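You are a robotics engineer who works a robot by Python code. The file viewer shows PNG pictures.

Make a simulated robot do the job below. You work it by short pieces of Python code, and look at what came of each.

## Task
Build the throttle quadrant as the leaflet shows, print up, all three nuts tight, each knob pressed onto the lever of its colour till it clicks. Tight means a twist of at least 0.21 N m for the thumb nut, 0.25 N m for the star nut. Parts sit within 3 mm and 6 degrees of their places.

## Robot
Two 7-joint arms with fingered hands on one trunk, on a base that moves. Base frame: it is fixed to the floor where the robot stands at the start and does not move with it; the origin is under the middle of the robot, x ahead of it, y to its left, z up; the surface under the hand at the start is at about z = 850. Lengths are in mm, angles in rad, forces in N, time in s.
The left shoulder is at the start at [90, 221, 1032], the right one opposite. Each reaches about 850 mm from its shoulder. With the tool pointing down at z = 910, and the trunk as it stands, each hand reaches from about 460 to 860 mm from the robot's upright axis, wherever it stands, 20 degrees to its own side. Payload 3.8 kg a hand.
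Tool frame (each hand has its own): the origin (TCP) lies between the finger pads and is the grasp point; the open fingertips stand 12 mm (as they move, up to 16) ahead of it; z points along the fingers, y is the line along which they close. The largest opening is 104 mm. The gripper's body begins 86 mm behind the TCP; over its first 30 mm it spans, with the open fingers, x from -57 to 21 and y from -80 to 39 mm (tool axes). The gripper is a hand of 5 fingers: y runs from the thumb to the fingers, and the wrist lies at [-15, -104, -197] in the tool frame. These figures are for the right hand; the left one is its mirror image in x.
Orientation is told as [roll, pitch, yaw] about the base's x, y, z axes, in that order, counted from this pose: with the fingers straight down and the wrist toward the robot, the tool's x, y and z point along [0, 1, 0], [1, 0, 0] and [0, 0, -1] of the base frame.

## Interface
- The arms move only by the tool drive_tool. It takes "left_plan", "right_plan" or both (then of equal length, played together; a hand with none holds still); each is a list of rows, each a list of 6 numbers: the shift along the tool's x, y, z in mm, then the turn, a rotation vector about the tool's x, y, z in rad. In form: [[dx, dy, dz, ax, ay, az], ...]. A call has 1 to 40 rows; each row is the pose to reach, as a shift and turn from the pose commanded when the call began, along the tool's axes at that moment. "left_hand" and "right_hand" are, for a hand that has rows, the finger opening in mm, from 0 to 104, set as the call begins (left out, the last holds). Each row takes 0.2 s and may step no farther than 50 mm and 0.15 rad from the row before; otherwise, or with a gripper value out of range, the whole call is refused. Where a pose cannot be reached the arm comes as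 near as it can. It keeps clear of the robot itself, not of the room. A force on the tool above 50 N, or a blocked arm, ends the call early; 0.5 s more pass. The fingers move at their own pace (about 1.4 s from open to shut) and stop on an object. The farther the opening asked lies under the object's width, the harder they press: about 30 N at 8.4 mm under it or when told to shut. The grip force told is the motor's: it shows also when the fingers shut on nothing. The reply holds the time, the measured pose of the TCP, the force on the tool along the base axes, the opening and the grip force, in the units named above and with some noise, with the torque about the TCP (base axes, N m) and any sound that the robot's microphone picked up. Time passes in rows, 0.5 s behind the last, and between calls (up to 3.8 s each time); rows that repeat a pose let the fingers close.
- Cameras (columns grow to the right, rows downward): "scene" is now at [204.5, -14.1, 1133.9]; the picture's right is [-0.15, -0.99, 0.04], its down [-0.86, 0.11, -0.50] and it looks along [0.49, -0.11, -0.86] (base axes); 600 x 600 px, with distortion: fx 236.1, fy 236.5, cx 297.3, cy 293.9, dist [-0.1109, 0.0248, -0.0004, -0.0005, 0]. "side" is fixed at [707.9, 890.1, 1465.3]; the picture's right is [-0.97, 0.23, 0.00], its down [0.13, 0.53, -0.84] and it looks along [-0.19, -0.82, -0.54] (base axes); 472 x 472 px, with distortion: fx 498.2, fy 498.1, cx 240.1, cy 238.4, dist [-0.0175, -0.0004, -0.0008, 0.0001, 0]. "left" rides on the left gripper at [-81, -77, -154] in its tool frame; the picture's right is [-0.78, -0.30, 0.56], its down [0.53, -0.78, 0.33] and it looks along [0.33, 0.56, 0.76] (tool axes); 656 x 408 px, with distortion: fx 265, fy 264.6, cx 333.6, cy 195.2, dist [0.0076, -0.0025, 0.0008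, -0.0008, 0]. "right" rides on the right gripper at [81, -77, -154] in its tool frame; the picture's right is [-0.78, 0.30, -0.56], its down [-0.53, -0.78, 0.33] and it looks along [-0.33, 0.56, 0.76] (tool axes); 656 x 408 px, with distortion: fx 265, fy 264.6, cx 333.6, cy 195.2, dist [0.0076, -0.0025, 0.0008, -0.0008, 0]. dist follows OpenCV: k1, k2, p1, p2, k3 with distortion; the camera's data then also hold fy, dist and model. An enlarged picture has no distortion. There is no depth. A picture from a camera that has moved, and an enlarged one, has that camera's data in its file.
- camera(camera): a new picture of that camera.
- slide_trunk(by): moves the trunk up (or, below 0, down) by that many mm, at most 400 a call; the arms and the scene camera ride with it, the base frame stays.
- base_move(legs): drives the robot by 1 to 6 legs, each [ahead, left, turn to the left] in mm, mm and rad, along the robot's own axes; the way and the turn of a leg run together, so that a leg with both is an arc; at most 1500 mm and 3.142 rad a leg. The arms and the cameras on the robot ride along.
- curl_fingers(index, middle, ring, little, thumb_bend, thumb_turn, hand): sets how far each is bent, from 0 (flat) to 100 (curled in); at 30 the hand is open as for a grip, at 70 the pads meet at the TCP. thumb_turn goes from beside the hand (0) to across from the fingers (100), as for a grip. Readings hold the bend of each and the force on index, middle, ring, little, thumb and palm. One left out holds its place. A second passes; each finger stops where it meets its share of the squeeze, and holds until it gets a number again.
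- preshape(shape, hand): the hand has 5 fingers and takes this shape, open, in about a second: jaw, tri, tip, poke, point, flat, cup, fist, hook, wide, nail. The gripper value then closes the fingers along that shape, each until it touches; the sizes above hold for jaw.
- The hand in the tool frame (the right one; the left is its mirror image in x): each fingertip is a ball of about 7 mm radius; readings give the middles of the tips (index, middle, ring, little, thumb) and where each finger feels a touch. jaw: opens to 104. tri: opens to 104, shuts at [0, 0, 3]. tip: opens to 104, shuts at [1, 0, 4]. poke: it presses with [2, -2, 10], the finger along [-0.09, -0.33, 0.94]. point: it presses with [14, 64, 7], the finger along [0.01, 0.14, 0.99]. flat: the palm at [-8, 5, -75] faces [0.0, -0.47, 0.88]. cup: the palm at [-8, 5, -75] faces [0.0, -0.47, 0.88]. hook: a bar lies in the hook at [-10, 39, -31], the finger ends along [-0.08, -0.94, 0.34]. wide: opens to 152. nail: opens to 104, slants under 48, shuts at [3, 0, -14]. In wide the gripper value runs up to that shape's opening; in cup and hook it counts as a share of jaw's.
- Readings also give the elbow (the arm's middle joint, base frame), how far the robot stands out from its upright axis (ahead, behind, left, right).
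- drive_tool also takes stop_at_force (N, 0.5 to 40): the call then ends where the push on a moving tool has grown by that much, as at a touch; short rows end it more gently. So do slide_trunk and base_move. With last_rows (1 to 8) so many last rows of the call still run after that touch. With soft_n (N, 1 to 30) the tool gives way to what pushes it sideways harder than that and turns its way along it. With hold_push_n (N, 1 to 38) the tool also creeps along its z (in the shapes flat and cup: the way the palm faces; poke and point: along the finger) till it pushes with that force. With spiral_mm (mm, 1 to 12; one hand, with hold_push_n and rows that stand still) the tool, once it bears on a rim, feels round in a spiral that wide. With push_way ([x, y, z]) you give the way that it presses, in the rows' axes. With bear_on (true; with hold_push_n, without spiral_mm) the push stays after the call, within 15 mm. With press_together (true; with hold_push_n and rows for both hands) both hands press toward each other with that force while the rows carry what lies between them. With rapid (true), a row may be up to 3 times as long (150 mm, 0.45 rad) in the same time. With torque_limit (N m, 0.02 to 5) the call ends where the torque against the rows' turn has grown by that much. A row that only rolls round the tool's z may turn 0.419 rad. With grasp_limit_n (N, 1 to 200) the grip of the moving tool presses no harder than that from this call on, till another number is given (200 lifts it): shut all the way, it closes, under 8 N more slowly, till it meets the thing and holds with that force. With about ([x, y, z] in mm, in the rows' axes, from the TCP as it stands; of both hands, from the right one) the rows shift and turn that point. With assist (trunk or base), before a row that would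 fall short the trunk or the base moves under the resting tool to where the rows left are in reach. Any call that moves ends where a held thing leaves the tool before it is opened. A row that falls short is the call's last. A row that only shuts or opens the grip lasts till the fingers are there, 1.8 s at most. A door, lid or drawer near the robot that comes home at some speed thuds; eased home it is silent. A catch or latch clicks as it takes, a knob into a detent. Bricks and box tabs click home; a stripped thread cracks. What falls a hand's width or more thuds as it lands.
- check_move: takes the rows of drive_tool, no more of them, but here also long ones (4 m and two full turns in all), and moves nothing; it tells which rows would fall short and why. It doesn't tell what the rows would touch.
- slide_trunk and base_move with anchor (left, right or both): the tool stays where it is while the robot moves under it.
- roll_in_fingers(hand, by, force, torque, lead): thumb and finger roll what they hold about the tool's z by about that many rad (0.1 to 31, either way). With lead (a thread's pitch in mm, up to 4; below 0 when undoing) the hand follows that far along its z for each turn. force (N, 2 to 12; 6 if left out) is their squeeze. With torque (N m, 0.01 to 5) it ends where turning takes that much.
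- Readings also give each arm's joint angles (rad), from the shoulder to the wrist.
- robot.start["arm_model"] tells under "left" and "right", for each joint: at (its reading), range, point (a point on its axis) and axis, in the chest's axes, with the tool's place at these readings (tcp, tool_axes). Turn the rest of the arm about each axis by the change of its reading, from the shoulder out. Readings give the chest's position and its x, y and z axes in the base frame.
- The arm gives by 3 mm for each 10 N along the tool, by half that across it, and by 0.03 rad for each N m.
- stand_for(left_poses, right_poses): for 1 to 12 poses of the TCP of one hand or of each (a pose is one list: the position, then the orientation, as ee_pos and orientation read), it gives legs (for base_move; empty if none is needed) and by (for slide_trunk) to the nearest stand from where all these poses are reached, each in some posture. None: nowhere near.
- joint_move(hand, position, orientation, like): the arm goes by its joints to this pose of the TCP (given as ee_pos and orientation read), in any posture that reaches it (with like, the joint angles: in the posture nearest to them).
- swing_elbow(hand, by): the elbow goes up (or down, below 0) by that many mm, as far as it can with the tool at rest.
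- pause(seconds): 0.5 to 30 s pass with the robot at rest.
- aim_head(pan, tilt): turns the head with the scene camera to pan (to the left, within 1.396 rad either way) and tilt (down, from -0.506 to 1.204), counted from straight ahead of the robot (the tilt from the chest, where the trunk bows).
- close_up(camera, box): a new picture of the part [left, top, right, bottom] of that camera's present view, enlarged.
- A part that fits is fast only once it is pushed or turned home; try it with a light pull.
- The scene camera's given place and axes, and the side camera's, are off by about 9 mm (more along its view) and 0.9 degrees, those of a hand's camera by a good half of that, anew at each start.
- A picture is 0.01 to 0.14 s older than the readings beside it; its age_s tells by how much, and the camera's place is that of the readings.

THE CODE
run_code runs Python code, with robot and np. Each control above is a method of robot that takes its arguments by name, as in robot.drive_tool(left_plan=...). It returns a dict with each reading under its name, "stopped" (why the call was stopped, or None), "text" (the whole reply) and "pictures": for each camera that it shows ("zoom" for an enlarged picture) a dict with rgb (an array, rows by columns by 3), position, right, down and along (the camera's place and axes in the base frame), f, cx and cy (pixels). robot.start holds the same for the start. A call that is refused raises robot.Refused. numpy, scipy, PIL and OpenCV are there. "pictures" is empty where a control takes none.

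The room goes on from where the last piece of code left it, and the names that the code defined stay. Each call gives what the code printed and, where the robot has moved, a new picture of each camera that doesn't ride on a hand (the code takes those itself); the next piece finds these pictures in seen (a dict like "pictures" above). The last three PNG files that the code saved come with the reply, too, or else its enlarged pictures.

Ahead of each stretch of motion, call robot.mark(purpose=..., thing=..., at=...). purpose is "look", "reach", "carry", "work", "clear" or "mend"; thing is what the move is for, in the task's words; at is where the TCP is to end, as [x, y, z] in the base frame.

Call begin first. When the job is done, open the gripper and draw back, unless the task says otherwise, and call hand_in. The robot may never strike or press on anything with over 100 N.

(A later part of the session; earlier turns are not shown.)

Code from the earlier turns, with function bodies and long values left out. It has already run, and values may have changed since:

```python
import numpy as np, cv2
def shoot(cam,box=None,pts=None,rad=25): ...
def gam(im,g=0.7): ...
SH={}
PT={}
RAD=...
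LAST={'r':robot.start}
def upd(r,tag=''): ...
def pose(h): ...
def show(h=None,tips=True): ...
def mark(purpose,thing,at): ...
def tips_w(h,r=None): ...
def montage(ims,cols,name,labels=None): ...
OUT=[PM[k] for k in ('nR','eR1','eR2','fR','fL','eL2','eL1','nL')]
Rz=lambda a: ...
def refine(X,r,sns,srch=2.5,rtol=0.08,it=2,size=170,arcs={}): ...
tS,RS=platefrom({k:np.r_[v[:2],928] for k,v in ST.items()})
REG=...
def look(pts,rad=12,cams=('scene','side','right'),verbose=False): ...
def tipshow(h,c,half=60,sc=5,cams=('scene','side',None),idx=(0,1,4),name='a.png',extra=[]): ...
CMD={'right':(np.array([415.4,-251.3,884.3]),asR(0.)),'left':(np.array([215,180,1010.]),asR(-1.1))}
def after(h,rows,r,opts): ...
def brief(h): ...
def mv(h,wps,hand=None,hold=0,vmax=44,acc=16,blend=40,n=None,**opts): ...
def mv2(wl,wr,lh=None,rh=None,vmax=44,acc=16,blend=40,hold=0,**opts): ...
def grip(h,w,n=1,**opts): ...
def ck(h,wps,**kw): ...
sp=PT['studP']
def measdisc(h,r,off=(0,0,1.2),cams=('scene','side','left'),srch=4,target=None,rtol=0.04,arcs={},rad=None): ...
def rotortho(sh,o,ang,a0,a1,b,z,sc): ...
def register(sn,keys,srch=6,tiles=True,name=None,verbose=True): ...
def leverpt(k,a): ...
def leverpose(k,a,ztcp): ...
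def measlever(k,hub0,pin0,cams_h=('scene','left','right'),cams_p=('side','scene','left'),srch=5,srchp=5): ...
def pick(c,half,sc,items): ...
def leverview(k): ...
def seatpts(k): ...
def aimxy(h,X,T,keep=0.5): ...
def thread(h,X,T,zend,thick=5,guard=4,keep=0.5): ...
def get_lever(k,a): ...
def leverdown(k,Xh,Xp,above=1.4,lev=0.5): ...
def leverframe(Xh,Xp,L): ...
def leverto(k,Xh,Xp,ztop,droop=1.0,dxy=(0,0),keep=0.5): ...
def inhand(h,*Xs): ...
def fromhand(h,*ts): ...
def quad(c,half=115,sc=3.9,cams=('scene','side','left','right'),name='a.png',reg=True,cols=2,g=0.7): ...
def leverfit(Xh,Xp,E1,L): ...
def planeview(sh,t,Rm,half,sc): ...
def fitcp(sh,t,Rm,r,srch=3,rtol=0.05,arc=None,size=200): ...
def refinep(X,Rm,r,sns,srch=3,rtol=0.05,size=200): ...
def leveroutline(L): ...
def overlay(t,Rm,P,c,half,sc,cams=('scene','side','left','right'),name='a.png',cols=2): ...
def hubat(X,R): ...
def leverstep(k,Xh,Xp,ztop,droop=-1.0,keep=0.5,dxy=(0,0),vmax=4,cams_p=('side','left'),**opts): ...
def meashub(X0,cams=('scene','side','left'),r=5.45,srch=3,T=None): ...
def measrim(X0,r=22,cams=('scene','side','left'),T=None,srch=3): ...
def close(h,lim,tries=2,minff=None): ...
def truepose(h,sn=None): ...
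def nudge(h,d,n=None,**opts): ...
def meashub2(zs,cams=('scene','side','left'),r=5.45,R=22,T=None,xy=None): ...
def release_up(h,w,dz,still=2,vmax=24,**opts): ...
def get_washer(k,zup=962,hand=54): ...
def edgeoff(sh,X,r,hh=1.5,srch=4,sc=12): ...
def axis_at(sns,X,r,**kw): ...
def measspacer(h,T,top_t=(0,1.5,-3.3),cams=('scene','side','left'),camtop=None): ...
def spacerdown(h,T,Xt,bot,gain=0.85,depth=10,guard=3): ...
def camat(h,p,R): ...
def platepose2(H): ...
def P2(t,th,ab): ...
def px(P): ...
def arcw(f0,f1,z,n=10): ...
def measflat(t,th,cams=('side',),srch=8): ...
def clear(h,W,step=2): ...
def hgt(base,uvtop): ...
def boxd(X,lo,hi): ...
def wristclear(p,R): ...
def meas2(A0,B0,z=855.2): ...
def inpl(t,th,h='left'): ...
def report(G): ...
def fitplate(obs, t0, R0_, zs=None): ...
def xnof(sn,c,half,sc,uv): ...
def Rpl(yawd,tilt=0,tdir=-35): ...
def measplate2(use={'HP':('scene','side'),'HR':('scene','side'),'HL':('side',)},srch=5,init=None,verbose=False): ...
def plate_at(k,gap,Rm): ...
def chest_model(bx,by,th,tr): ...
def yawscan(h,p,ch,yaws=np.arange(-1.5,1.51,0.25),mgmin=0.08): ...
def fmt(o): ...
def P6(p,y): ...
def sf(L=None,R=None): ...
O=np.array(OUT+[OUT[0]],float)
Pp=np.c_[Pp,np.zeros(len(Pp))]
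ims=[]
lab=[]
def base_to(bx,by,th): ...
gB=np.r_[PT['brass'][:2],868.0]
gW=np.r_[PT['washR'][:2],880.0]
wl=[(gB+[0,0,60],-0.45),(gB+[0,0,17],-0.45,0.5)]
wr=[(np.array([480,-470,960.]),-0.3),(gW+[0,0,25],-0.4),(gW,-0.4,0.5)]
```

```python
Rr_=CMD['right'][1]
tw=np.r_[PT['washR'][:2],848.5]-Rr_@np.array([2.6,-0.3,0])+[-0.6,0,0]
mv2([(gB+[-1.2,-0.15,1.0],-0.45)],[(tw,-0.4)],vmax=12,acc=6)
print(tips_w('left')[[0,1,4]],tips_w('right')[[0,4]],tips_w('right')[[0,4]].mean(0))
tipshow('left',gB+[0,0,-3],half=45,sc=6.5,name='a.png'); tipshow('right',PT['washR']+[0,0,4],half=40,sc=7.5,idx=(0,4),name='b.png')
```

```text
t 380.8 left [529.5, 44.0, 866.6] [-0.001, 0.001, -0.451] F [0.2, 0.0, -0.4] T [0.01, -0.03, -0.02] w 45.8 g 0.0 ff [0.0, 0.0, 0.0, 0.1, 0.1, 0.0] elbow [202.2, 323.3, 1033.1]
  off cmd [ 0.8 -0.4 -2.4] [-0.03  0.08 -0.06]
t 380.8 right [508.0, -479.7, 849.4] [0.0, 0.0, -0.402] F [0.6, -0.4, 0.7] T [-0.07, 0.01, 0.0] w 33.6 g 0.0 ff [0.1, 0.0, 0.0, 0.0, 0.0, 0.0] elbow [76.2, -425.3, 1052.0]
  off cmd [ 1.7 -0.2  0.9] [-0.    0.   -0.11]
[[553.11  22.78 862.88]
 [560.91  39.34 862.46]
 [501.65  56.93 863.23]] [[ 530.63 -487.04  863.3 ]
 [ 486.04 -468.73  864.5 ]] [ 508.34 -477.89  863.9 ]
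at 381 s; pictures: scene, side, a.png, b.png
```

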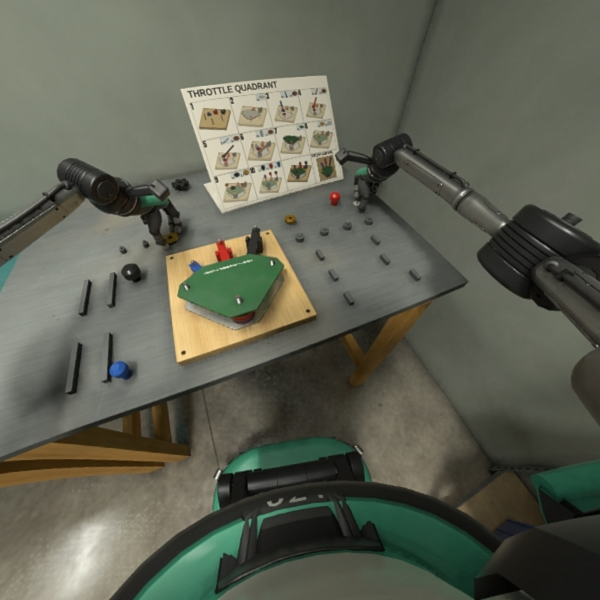

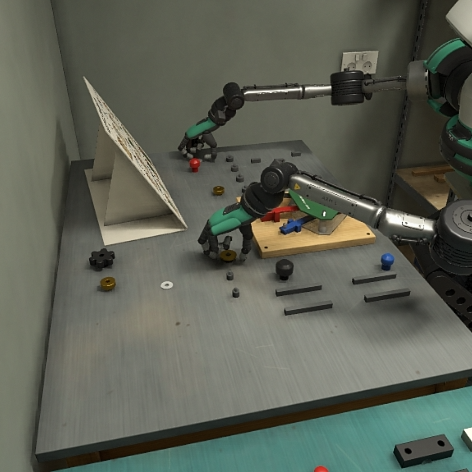

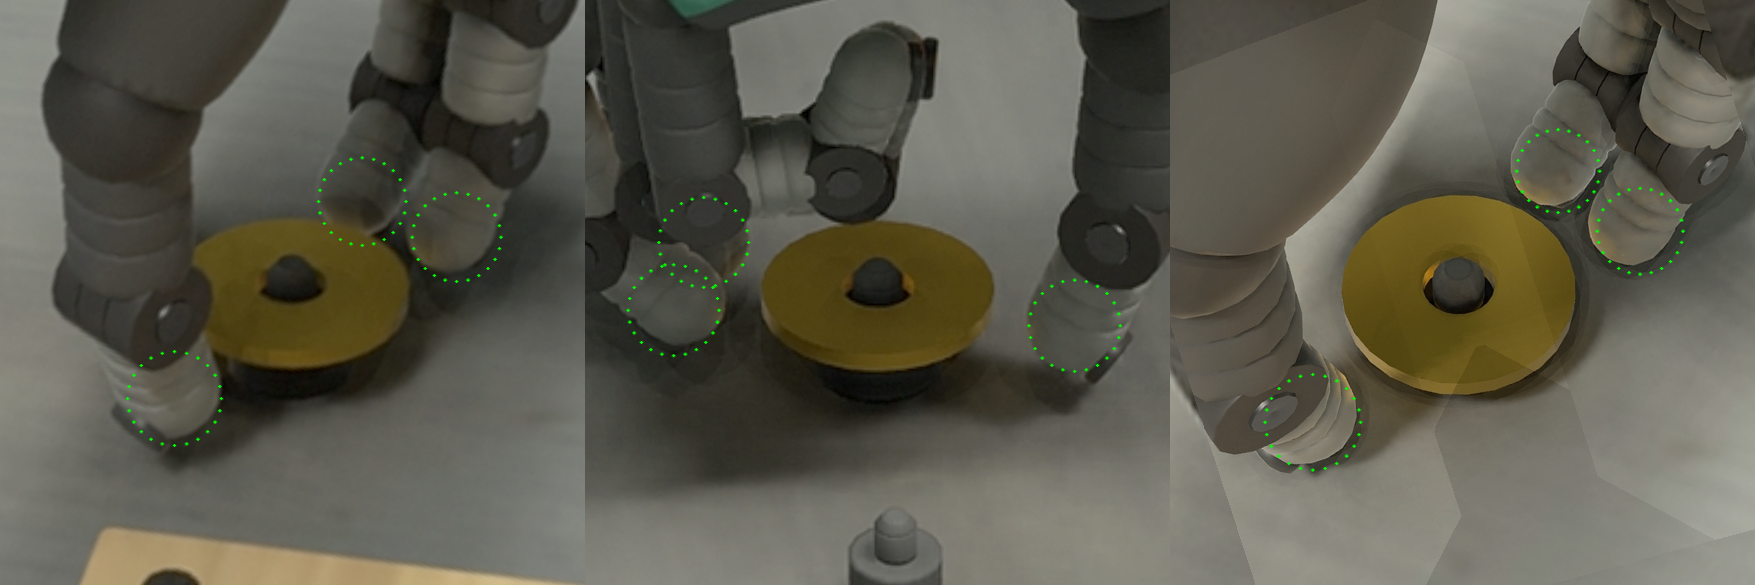

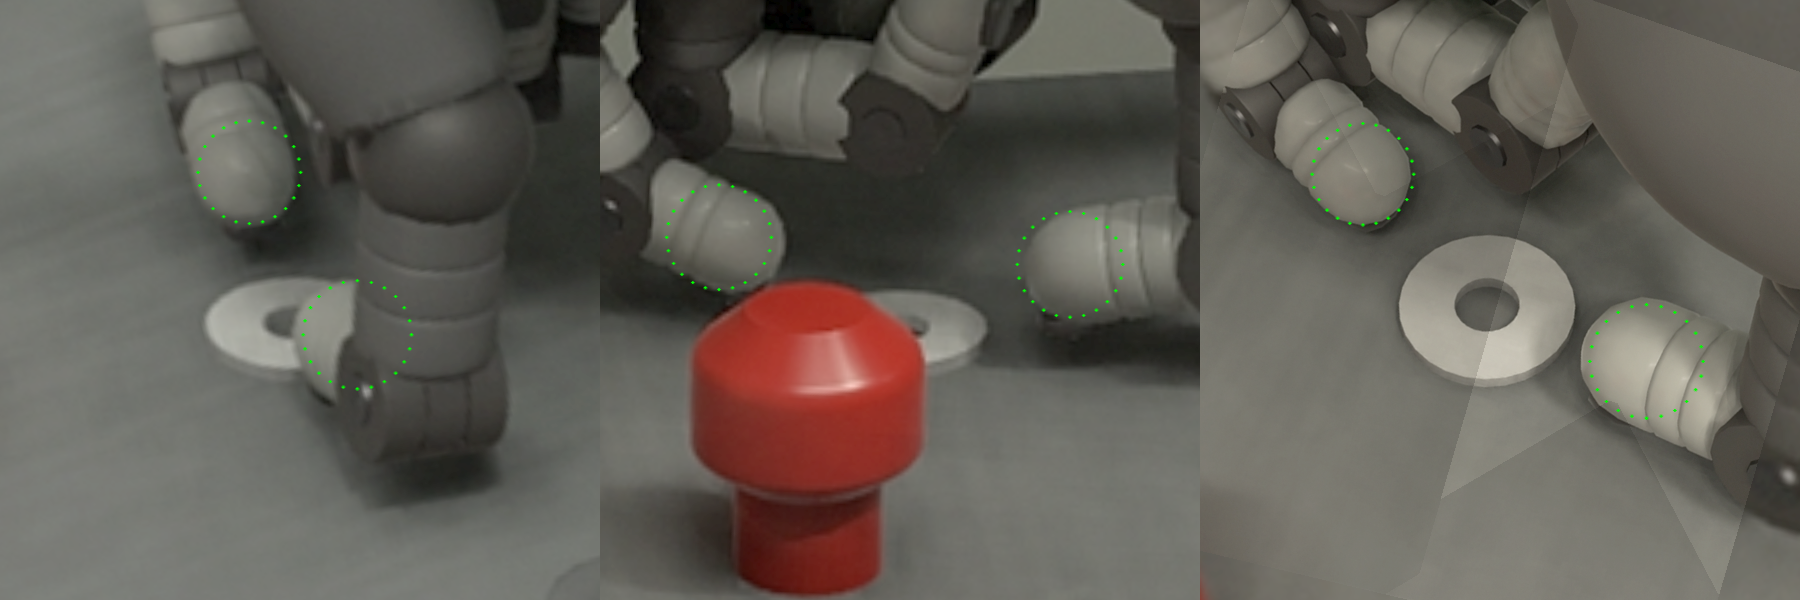

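```python
r=close('left',15)
mark('reach','white washer',tw-[0,0,3])
r=upd(robot.drive_tool(right_plan=[[0.]*6]*4,hold_push_n=3)); brief('right'); print(r['right_fingertips'],r.get('right_touch'))
r=upd(robot.drive_tool(right_plan=[[0.]*6]*6,right_hand=0,grasp_limit_n=5,hold_push_n=3)); brief('right'); print(r['right_fingertips'],r.get('right_touch'))
CMD['right']=pose('right')
tipshow('left',gB+[0,0,-3],half=45,sc=6.5,name='a.png'); tipshow('right',PT['washR']+[0,0,4],half=40,sc=7.5,idx=(0,4),name='b.png')
```

```text
t 382.1 left [529.5, 44.0, 866.7] [-0.001, 0.001, -0.451] F [-0.06, -0.09, 0.1] T [0.03, -0.02, 0.0] w 28.7 g 15.0 ff [4.5, 5.2, 0.0, 0.1, 9.5, 0.0] elbow [202.2, 323.3, 1033.1]
  off cmd [ 0.8 -0.4 -2.3] [-0.03  0.08 -0.06]
   tips [[-8.9, 19.1, 3.8], [8.9, 21.4, 4.3], [24.3, -7.2, -57.4], [36.1, -7.6, -64.4], [-0.5, -20.8, 2.4]] touch [[-6.4, 15.3, 3.2], [8.2, 16.6, 3.2], None, None, [0.4, -15.6, 2.5]]
t 383.2 right [506.8, -479.7, 843.2] [0.0, 0.0, -0.402] F [0.22, -0.09, 0.14] T [0.03, 0.02, -0.03] w 34.0 g 0.1 ff [0.6, 0.1, 0.0, 0.1, 0.0, 0.0] elbow [74.6, -427.1, 1051.5]
[[2.1, 23.7, -13.9], [-9.0, -4.3, -47.2], [-25.6, -7.2, -55.3], [-35.8, -8.5, -60.8], [1.5, -24.5, -15.1]] [[6.1, 20.7, -6.4], None, None, None, None]
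t 386.0 right [507.1, -479.6, 843.3] [0.0, 0.0, -0.402] F [-1.04, -0.69, 2.95] T [0.03, 0.03, -0.03] w 16.7 g 5.2 ff [7.8, 0.0, 0.1, 0.0, 7.1, 0.0] elbow [76.6, -425.4, 1051.2]
[[3.3, 14.4, -13.9], [-9.6, -2.0, -57.0], [-24.8, -4.9, -64.6], [-37.5, -6.0, -68.9], [2.4, -16.9, -14.9]] [[1.4, 11.0, -8.5], None, None, None, [0.3, -12.6, -7.5]]
at 386 s; pictures: scene, side, a.png, b.png
```

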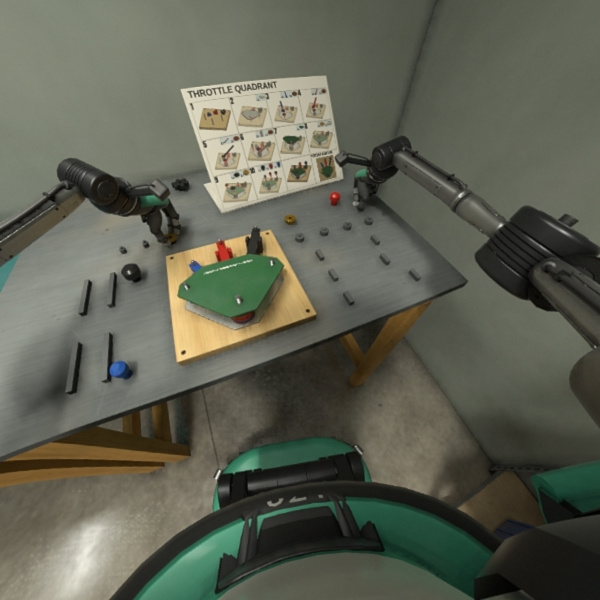

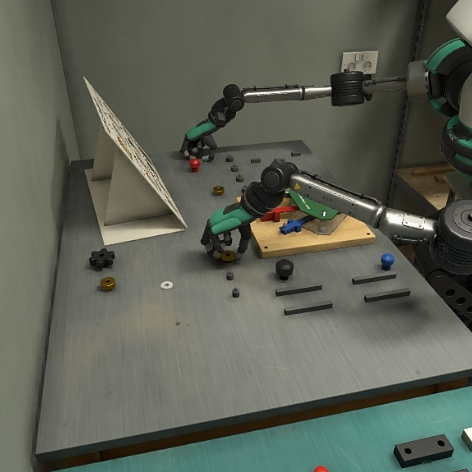

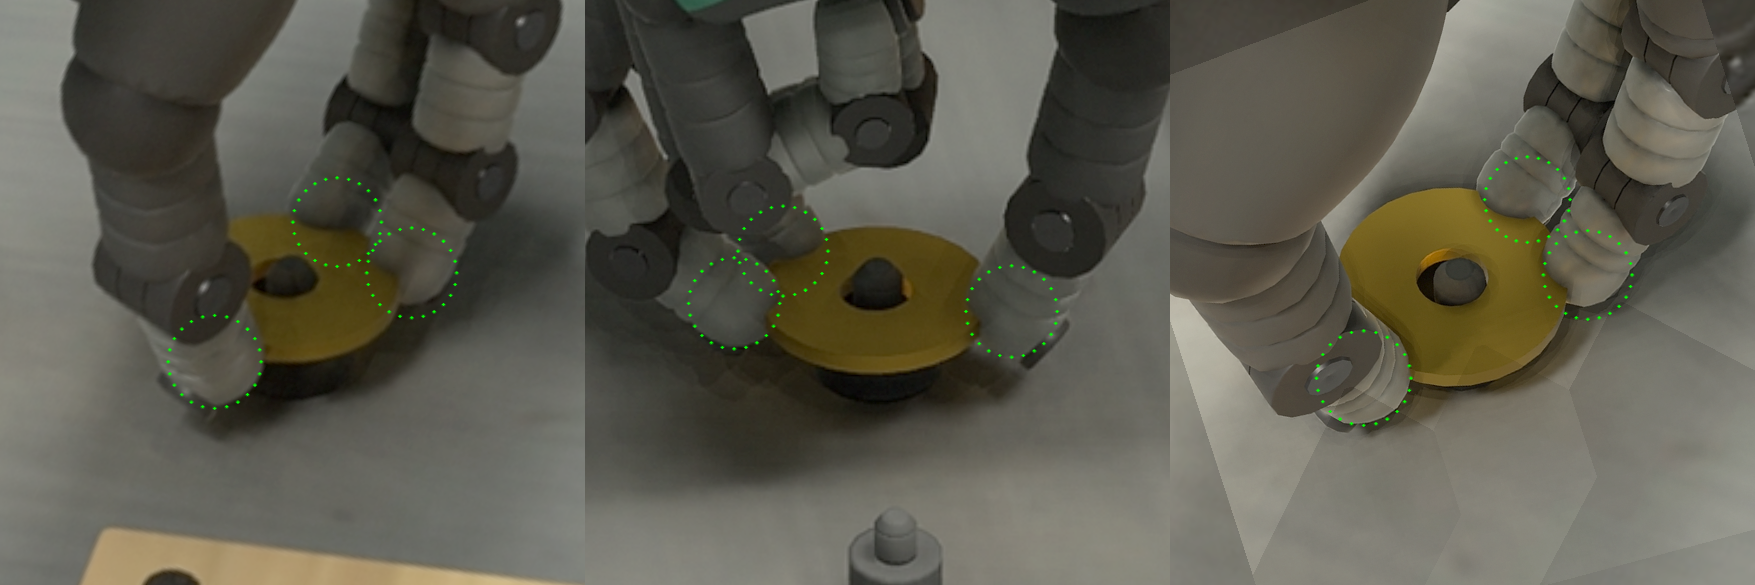

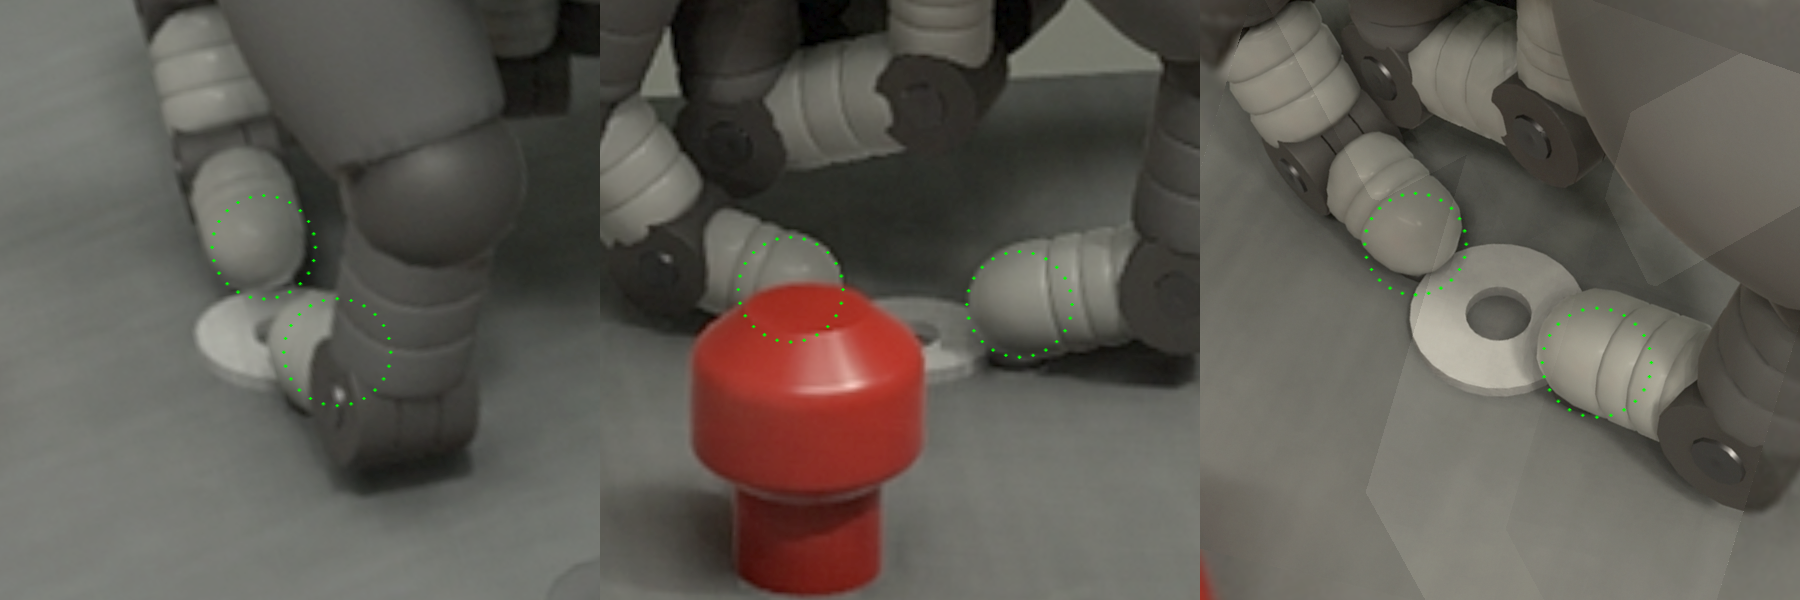

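```python
pl_,Rl0=CMD['left']; pr_,Rr0=CMD['right']
mark('carry','brass washer',[sp[0],sp[1],924])
wl=[(pl_+[0,0,32],Rl0,0.4),([450,25,965],-0.6),([sp[0]+10,sp[1]+5,962],-1.08),([sp[0],sp[1],937],-1.1,0.5)]
wr=[(pr_+[0,0,40],Rr0,0.25),([470,-440,935],-0.3),([380,-320,950],0.0)]
a=ck('left',wl,blend=28); b=ck('right',wr,blend=28)
if 'every row' in a['text'] and 'every row' in b['text']:
    mv2(wl,wr,blend=28)
    REG['scene']=['FR','NL','NR','studR','studL','nutR','redknob'] ; print({k:RAD.get(k) for k in REG['scene']+['FL','studP']})
    quad(np.array([sp[0],sp[1],930.]),half=60,sc=7,cams=('scene','side','left'),reg=False,cols=3)
    tipshow('right',pose('right')[0]+[0,0,10],half=35,sc=8,idx=(0,4),name='b.png')
```

```text
13 rows: every row is in reach
12 rows: every row is in reach
t 389.1 left [246.4, -66.6, 935.1] [-0.004, -0.002, -1.096] F [0.8, -0.2, 1.1] T [-0.01, -0.02, 0.02] w 18.2 g 10.7 ff [1.4, 8.7, 0.1, 0.0, 7.6, 0.1] elbow [183.8, 350.0, 1046.0]
  off cmd [ 2.1 -0.8 -1.9] [-0.21  0.15  0.23]
t 389.1 right [380.3, -319.6, 948.1] [0.005, 0.002, 0.002] F [-0.4, -0.5, 0.1] T [-0.03, 0.0, 0.04] w 16.3 g 4.5 ff [5.1, 0.0, 0.1, 0.0, 5.2, 0.0] elbow [2.6, -500.1, 1065.9]
  off cmd [ 0.3  0.4 -1.9] [0.29 0.11 0.11]
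{'FR': 4, 'NL': 4, 'NR': 4, 'studR': 3, 'studL': 3, 'nutR': 4.2, 'redknob': 7.9, 'FL': 4, 'studP': 4}
montage scaled 0.753968253968254
at 389 s; pictures: scene, side, a.png, b.png
```

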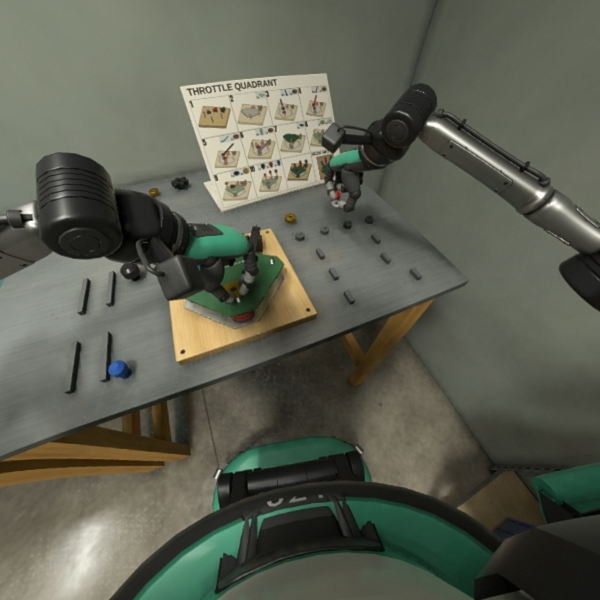

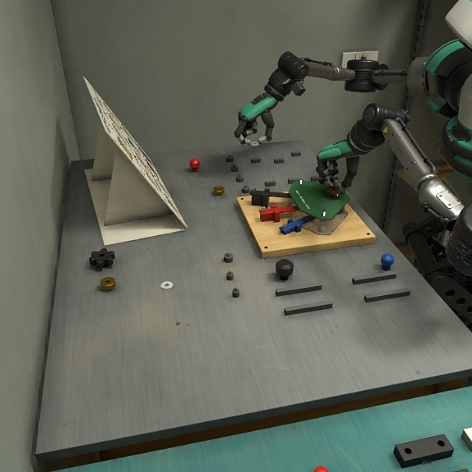

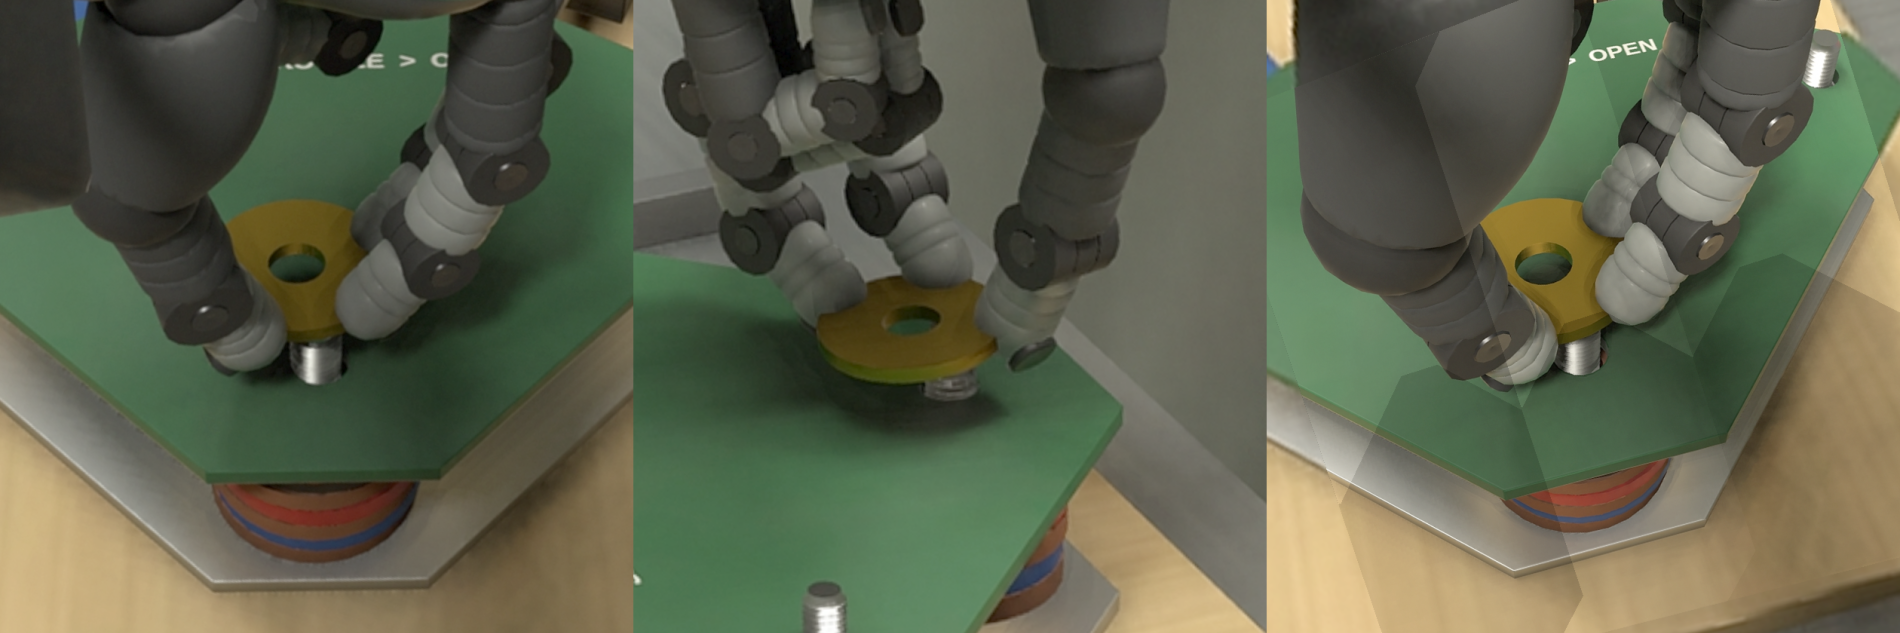

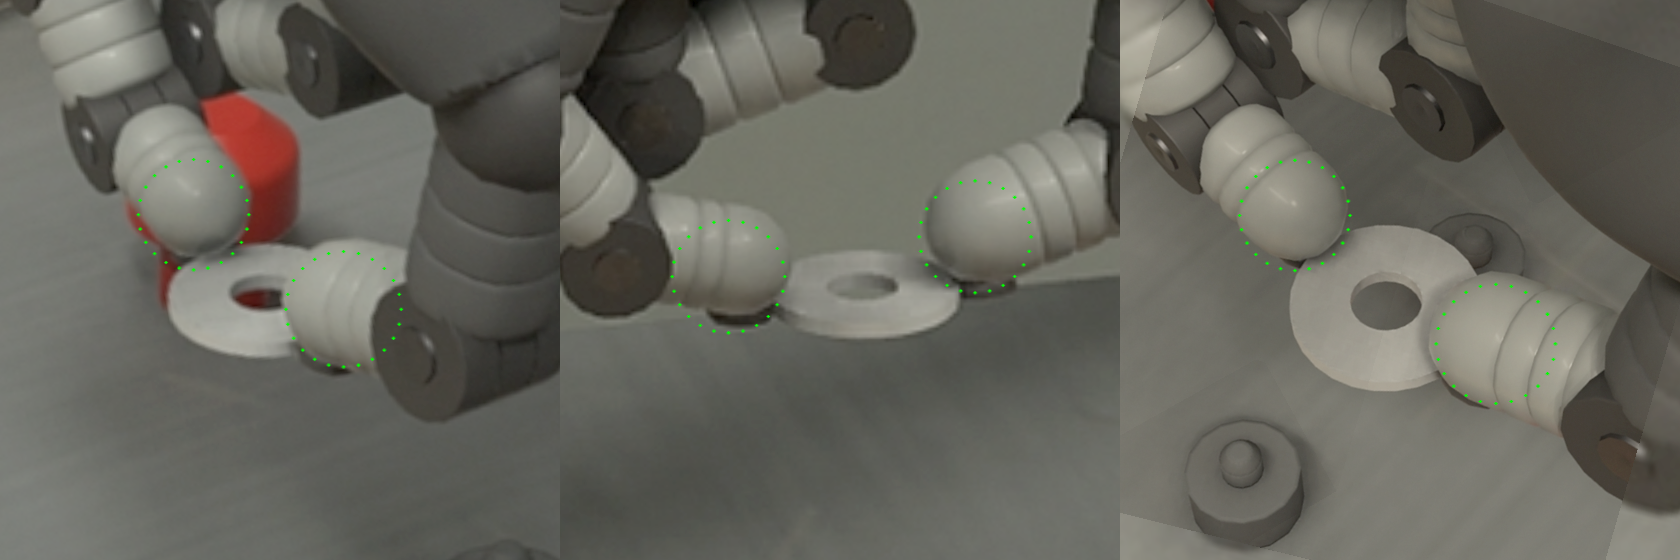

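```python
REG['scene']=['FR','NL','NR','studR','nutR']; REG['left']=['FR','NR','studR','FL','NL']
c=np.array([sp[0],sp[1],930.]); k=1/0.753968
X,e=pick(c,60,7,[('tscene',(297*k,262*k)),('tside',(911*k,319*k)),('tleft',(1543*k,263*k))]); print(X,e)
p,R=pose('left')
X=measdisc('left',5.5,off=R.T@(X-p),target=sp,srch=2.5)
Xr,e,ims,ob=refine(X,18,['tscene','tside','tleft'],srch=1.5,rtol=0.02,size=300); print('rim',Xr,e); montage(ims,3,'b.png')
print(LAST['r']['left_fingertips'],LAST['r'].get('left_touch'))
```

```text
[254.94 -61.58 933.93] [0.82 0.51 0.85]
disc [254.21 -62.25 933.25] res [0.09 0.08 0.05] in tool [ 8.94 -0.3   1.82] ('off', array([9.87, 3.53, 5.19]))
rim [254.32 -62.96 931.4 ] [0.13 0.15 0.03]
[[-6.9, 7.0, 1.4], [9.7, 19.5, 5.4], [24.3, -4.4, -64.4], [37.0, -5.0, -70.8], [-0.7, -15.0, 2.7]] [[-3.4, 10.0, 3.5], [8.8, 18.1, 3.8], None, None, [-0.3, -14.0, 3.2]]
at 389 s; pictures: a.png, b.png
```

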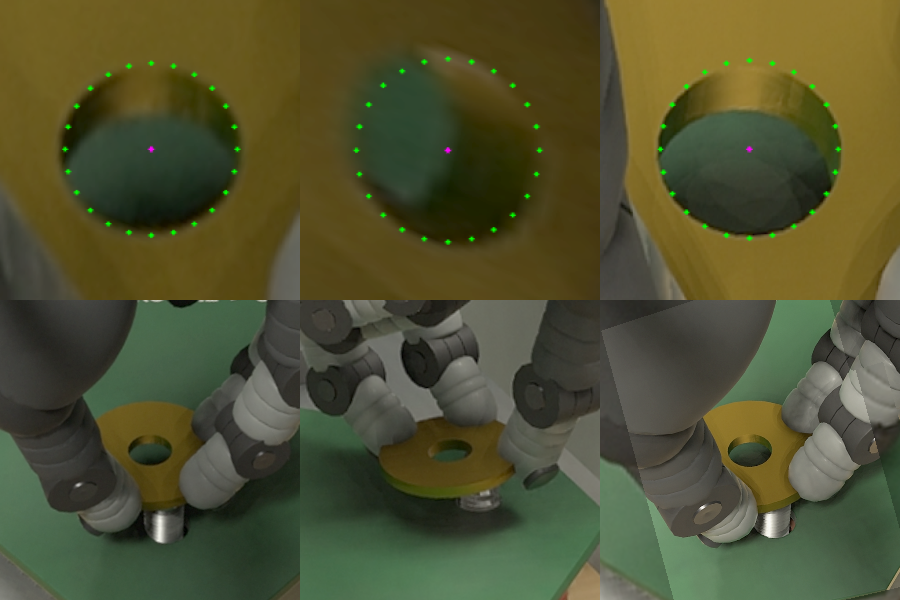

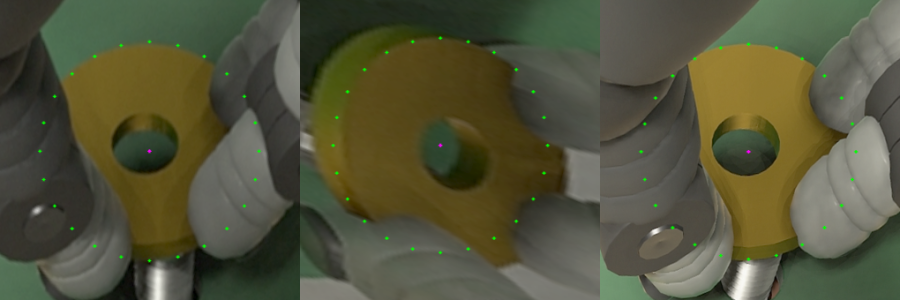

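```python
pc,Rc=CMD['left']; xy=aimxy('left',X,sp,keep=0.6)
mv('left',[(np.r_[xy,pc[2]],Rc)],vmax=4,acc=3)
X=measdisc('left',5.5,off=(8.94,-0.3,1.82),target=sp,srch=3); print(LAST['r']['left_fingertips'])
```

```text
t 390.3 left [236.8, -70.1, 935.9] [-0.001, -0.003, -1.098] F [0.0, 0.3, -0.2] T [0.03, 0.02, -0.01] w 18.1 g 7.8 ff [0.5, 15.5, 0.0, 0.0, 5.8, 0.0] elbow [188.8, 348.5, 1043.1]
  off cmd [ 1.5 -0.5 -1.1] [-0.18 -0.03  0.11]
tleft err [-0.16  0.09 -0.29] [ 0.23  0.02 -0.23] {'FR': (3.3, 2.5), 'NR': (2.3, 2.0), 'studR': (0.5, 1.2), 'FL': (1.4, 0.1)}
disc [246.5  -65.64 934.56] res [1.01 0.81 0.74] in tool [10.67  0.45  1.33] ('off', array([2.16, 0.14, 6.5 ]))
[[-7.7, 8.4, 2.3], [9.1, 19.2, 4.3], [24.3, -4.4, -64.4], [37.0, -5.0, -70.8], [1.0, -14.8, 1.7]]
at 390 s; pictures: scene, side, a.png
```

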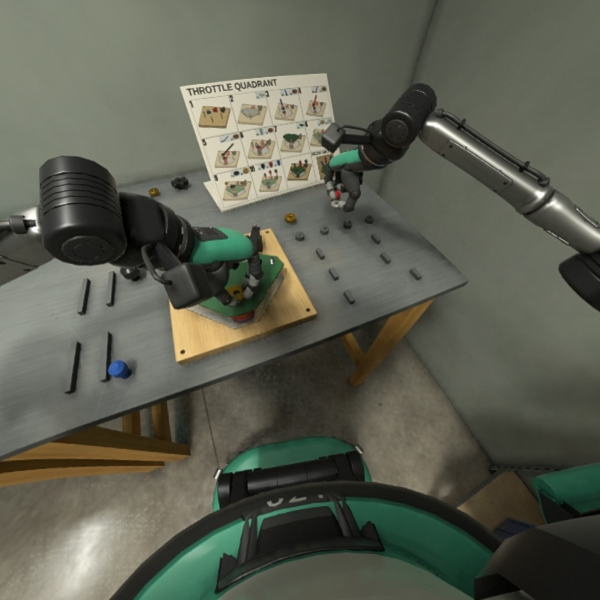

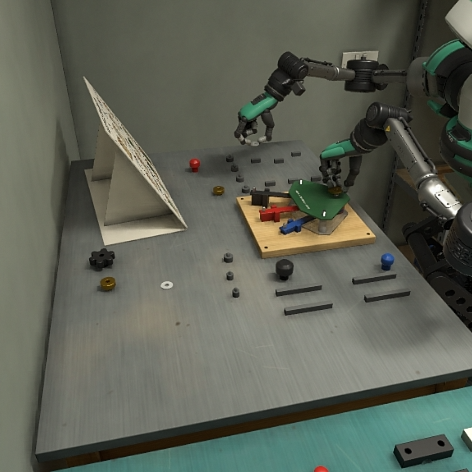

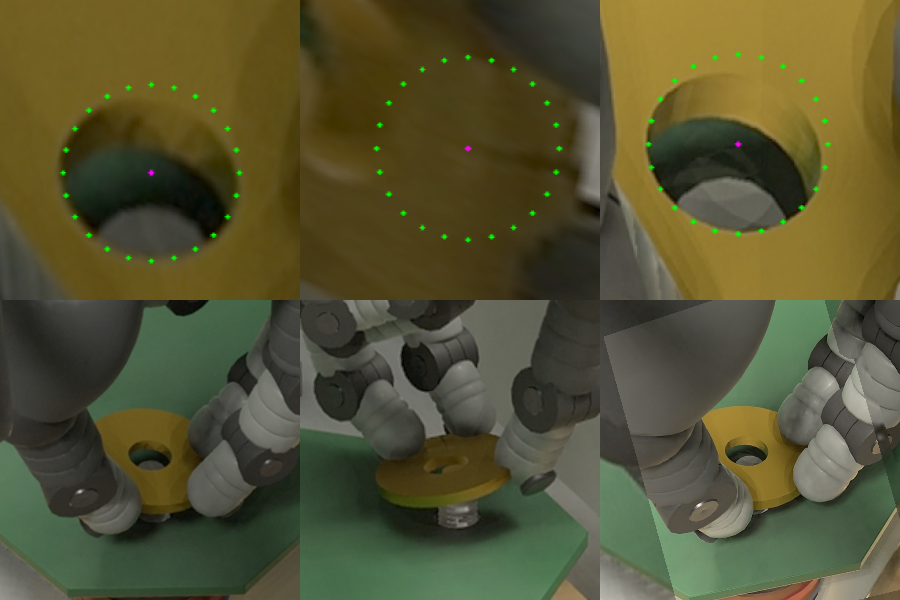

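```python
SH['tleft'].err=np.zeros(6)
Xh,e=pick(X,37.5,4,[('tscene',(149,157)),('tside',(145,167))]); print(Xh,e,Xh-sp)
Xh2,e=pick(X,37.5,4,[('tscene',(149,157)),('tside',(145,167)),('tleft',(146,152))]); print(Xh2,e)
quad(np.array([sp[0],sp[1],929.]),half=28,sc=11,cams=('scene','side','left'),reg=False,cols=3)
```

```text
[247.8  -65.55 929.98] [0. 0.] [3.45 0.23 1.92]
[248.19 -65.31 930.33] [0.57 0.29 0.76]
at 390 s; pictures: a.png
```

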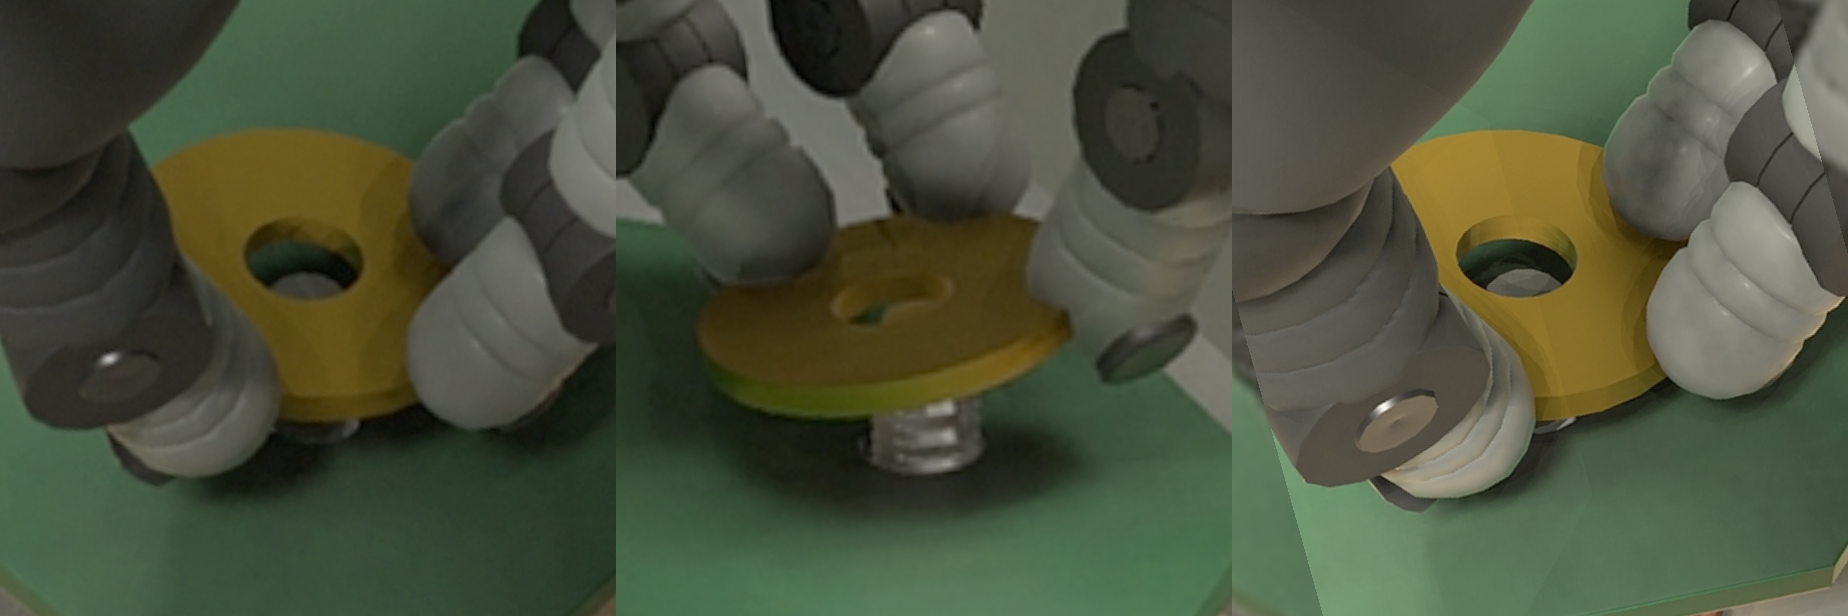

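```python
mark('mend','brass washer',CMD['left'][0]+[-3.5,0,-2])
pc,Rc=CMD['left']
mv('left',[(pc+[-3.4,-0.1,0],Rc),(pc+[-3.6,-0.1,-2.0],Rc)],vmax=2.5,acc=3,blend=0.5)
print(LAST['r']['left_fingertips'],LAST['r'].get('left_touch'))
quad(np.array([sp[0],sp[1],926.]),half=34,sc=9,cams=('scene','side','left'),reg=False,cols=3)
```

```text
t 391.4 left [234.5, -69.8, 933.3] [-0.002, -0.003, -1.098] F [-0.4, -0.3, -0.3] T [0.03, -0.01, -0.02] w 16.4 g 12.2 ff [2.9, 15.2, 0.0, 0.1, 8.3, 0.0] elbow [187.6, 347.1, 1042.7]
  off cmd [ 2.8 -0.1 -1.7] [-0.21  0.02  0.11]
[[-7.7, 8.4, 2.3], [9.2, 20.1, 4.7], [24.3, -4.4, -64.4], [37.0, -5.0, -70.8], [-1.1, -12.9, 1.9]] [[-4.1, 8.7, 8.5], [9.3, 20.4, 10.6], None, None, [-0.1, -10.0, 2.8]]
at 391 s; pictures: scene, side, a.png
```

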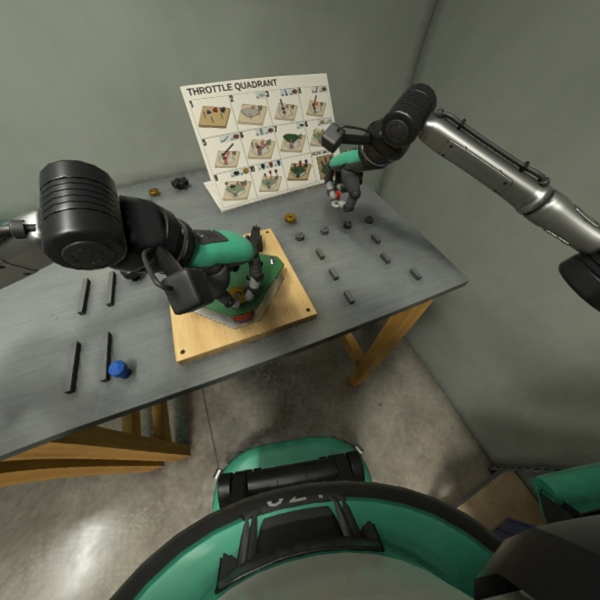

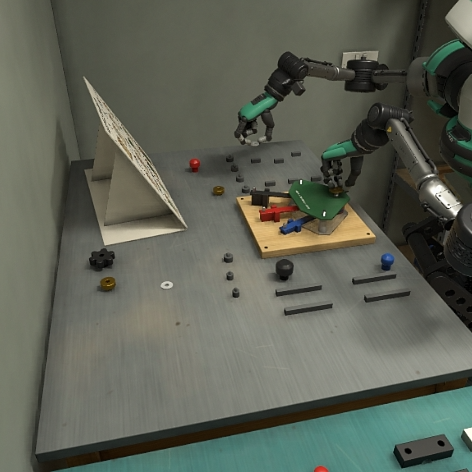

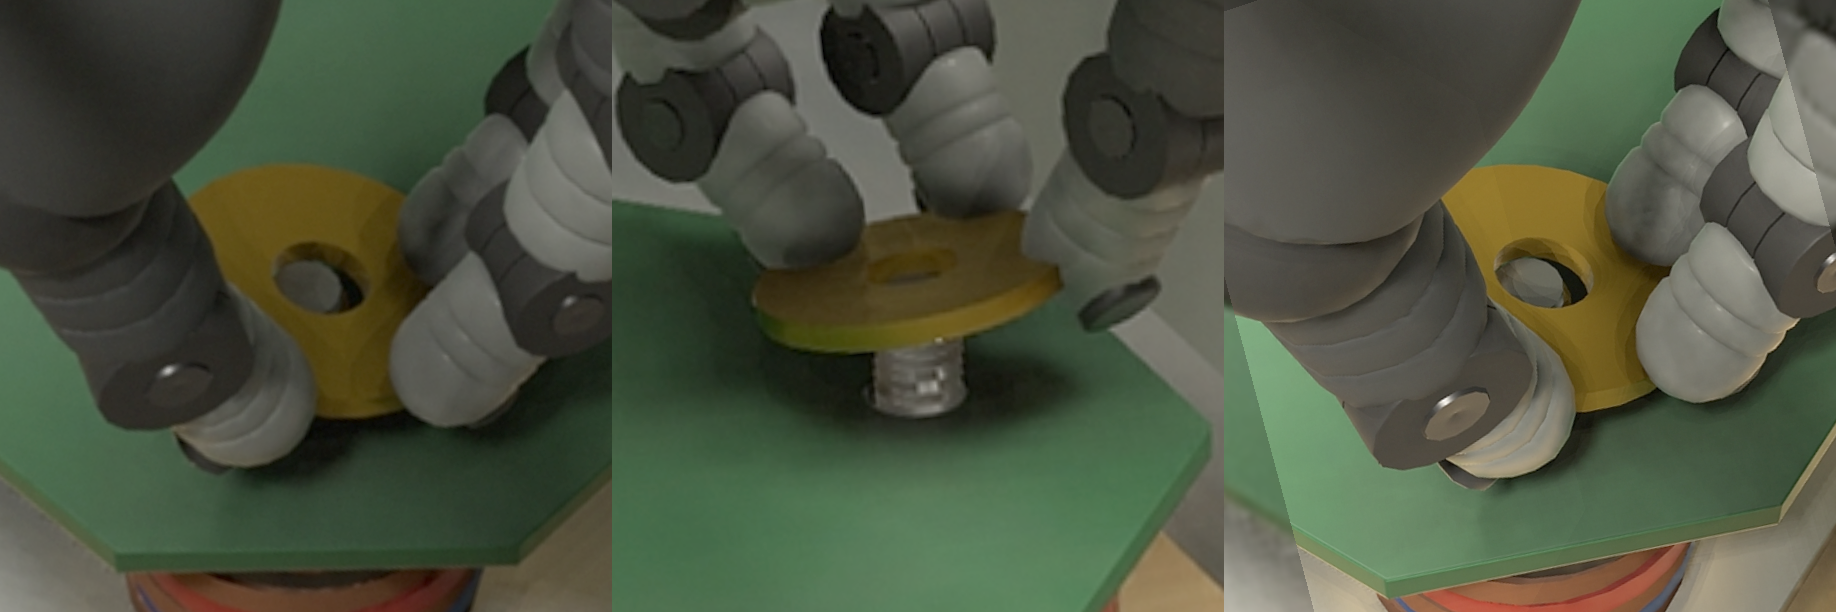

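```python
c=np.array([sp[0],sp[1],926.]); SH['tleft'].err=np.zeros(6)
Xh,e=pick(c,34,9,[('tscene',(321,279)),('tside',(912,267))]); print(Xh,e,Xh-sp)
pc,Rc=CMD['left']; d=-(Xh-sp)[:2]+[0.45,-0.35]; print(d)
mark('carry','brass washer',np.r_[pc[:2]+d,926])
mv('left',[(pc+np.r_[d,-1.0],Rc),(pc+np.r_[d,-7.5],Rc)],vmax=2.5,acc=3,blend=0.5,stop_at_force=4)
print(LAST['r']['left_fingertips'],LAST['r'].get('left_touch'))
quad(np.array([sp[0],sp[1],922.]),half=34,sc=9,cams=('scene','side','left'),reg=False,cols=3)
```

```text
[244.46 -67.37 930.24] [0.22 0.22] [ 0.12 -1.59  2.18]
[0.33 1.24]
t 392.0 left [233.1, -72.0, 933.9] [-0.002, -0.003, -1.098] F [-0.7, -1.1, -0.9] T [-0.04, 0.03, 0.06] w 13.2 g 13.9 ff [0.0, 19.7, 0.1, 0.0, 10.4, 0.0] elbow [190.9, 348.1, 1043.1]
  STOPPED: stopped in row 1 (left hand): the force on the tool changed by as much as was asked; the commanded pose now lies on the row's line, as far along as the tool got
  > stopped in row 1 (left hand): the force on the tool changed by as much as was asked; the commanded pose now lies on the row's line, as far along as the tool got
  (cmd reset; off [ 1.1 -3.5  6.4] )
[[-7.0, 4.4, 1.8], [7.6, 16.6, 4.2], [24.3, -4.4, -64.4], [37.0, -5.0, -70.8], [-3.4, -6.7, -0.3]] [None, [9.1, 16.5, 9.9], None, None, [-0.7, -6.8, 5.9]]
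at 392 s; pictures: scene, side, a.png
```

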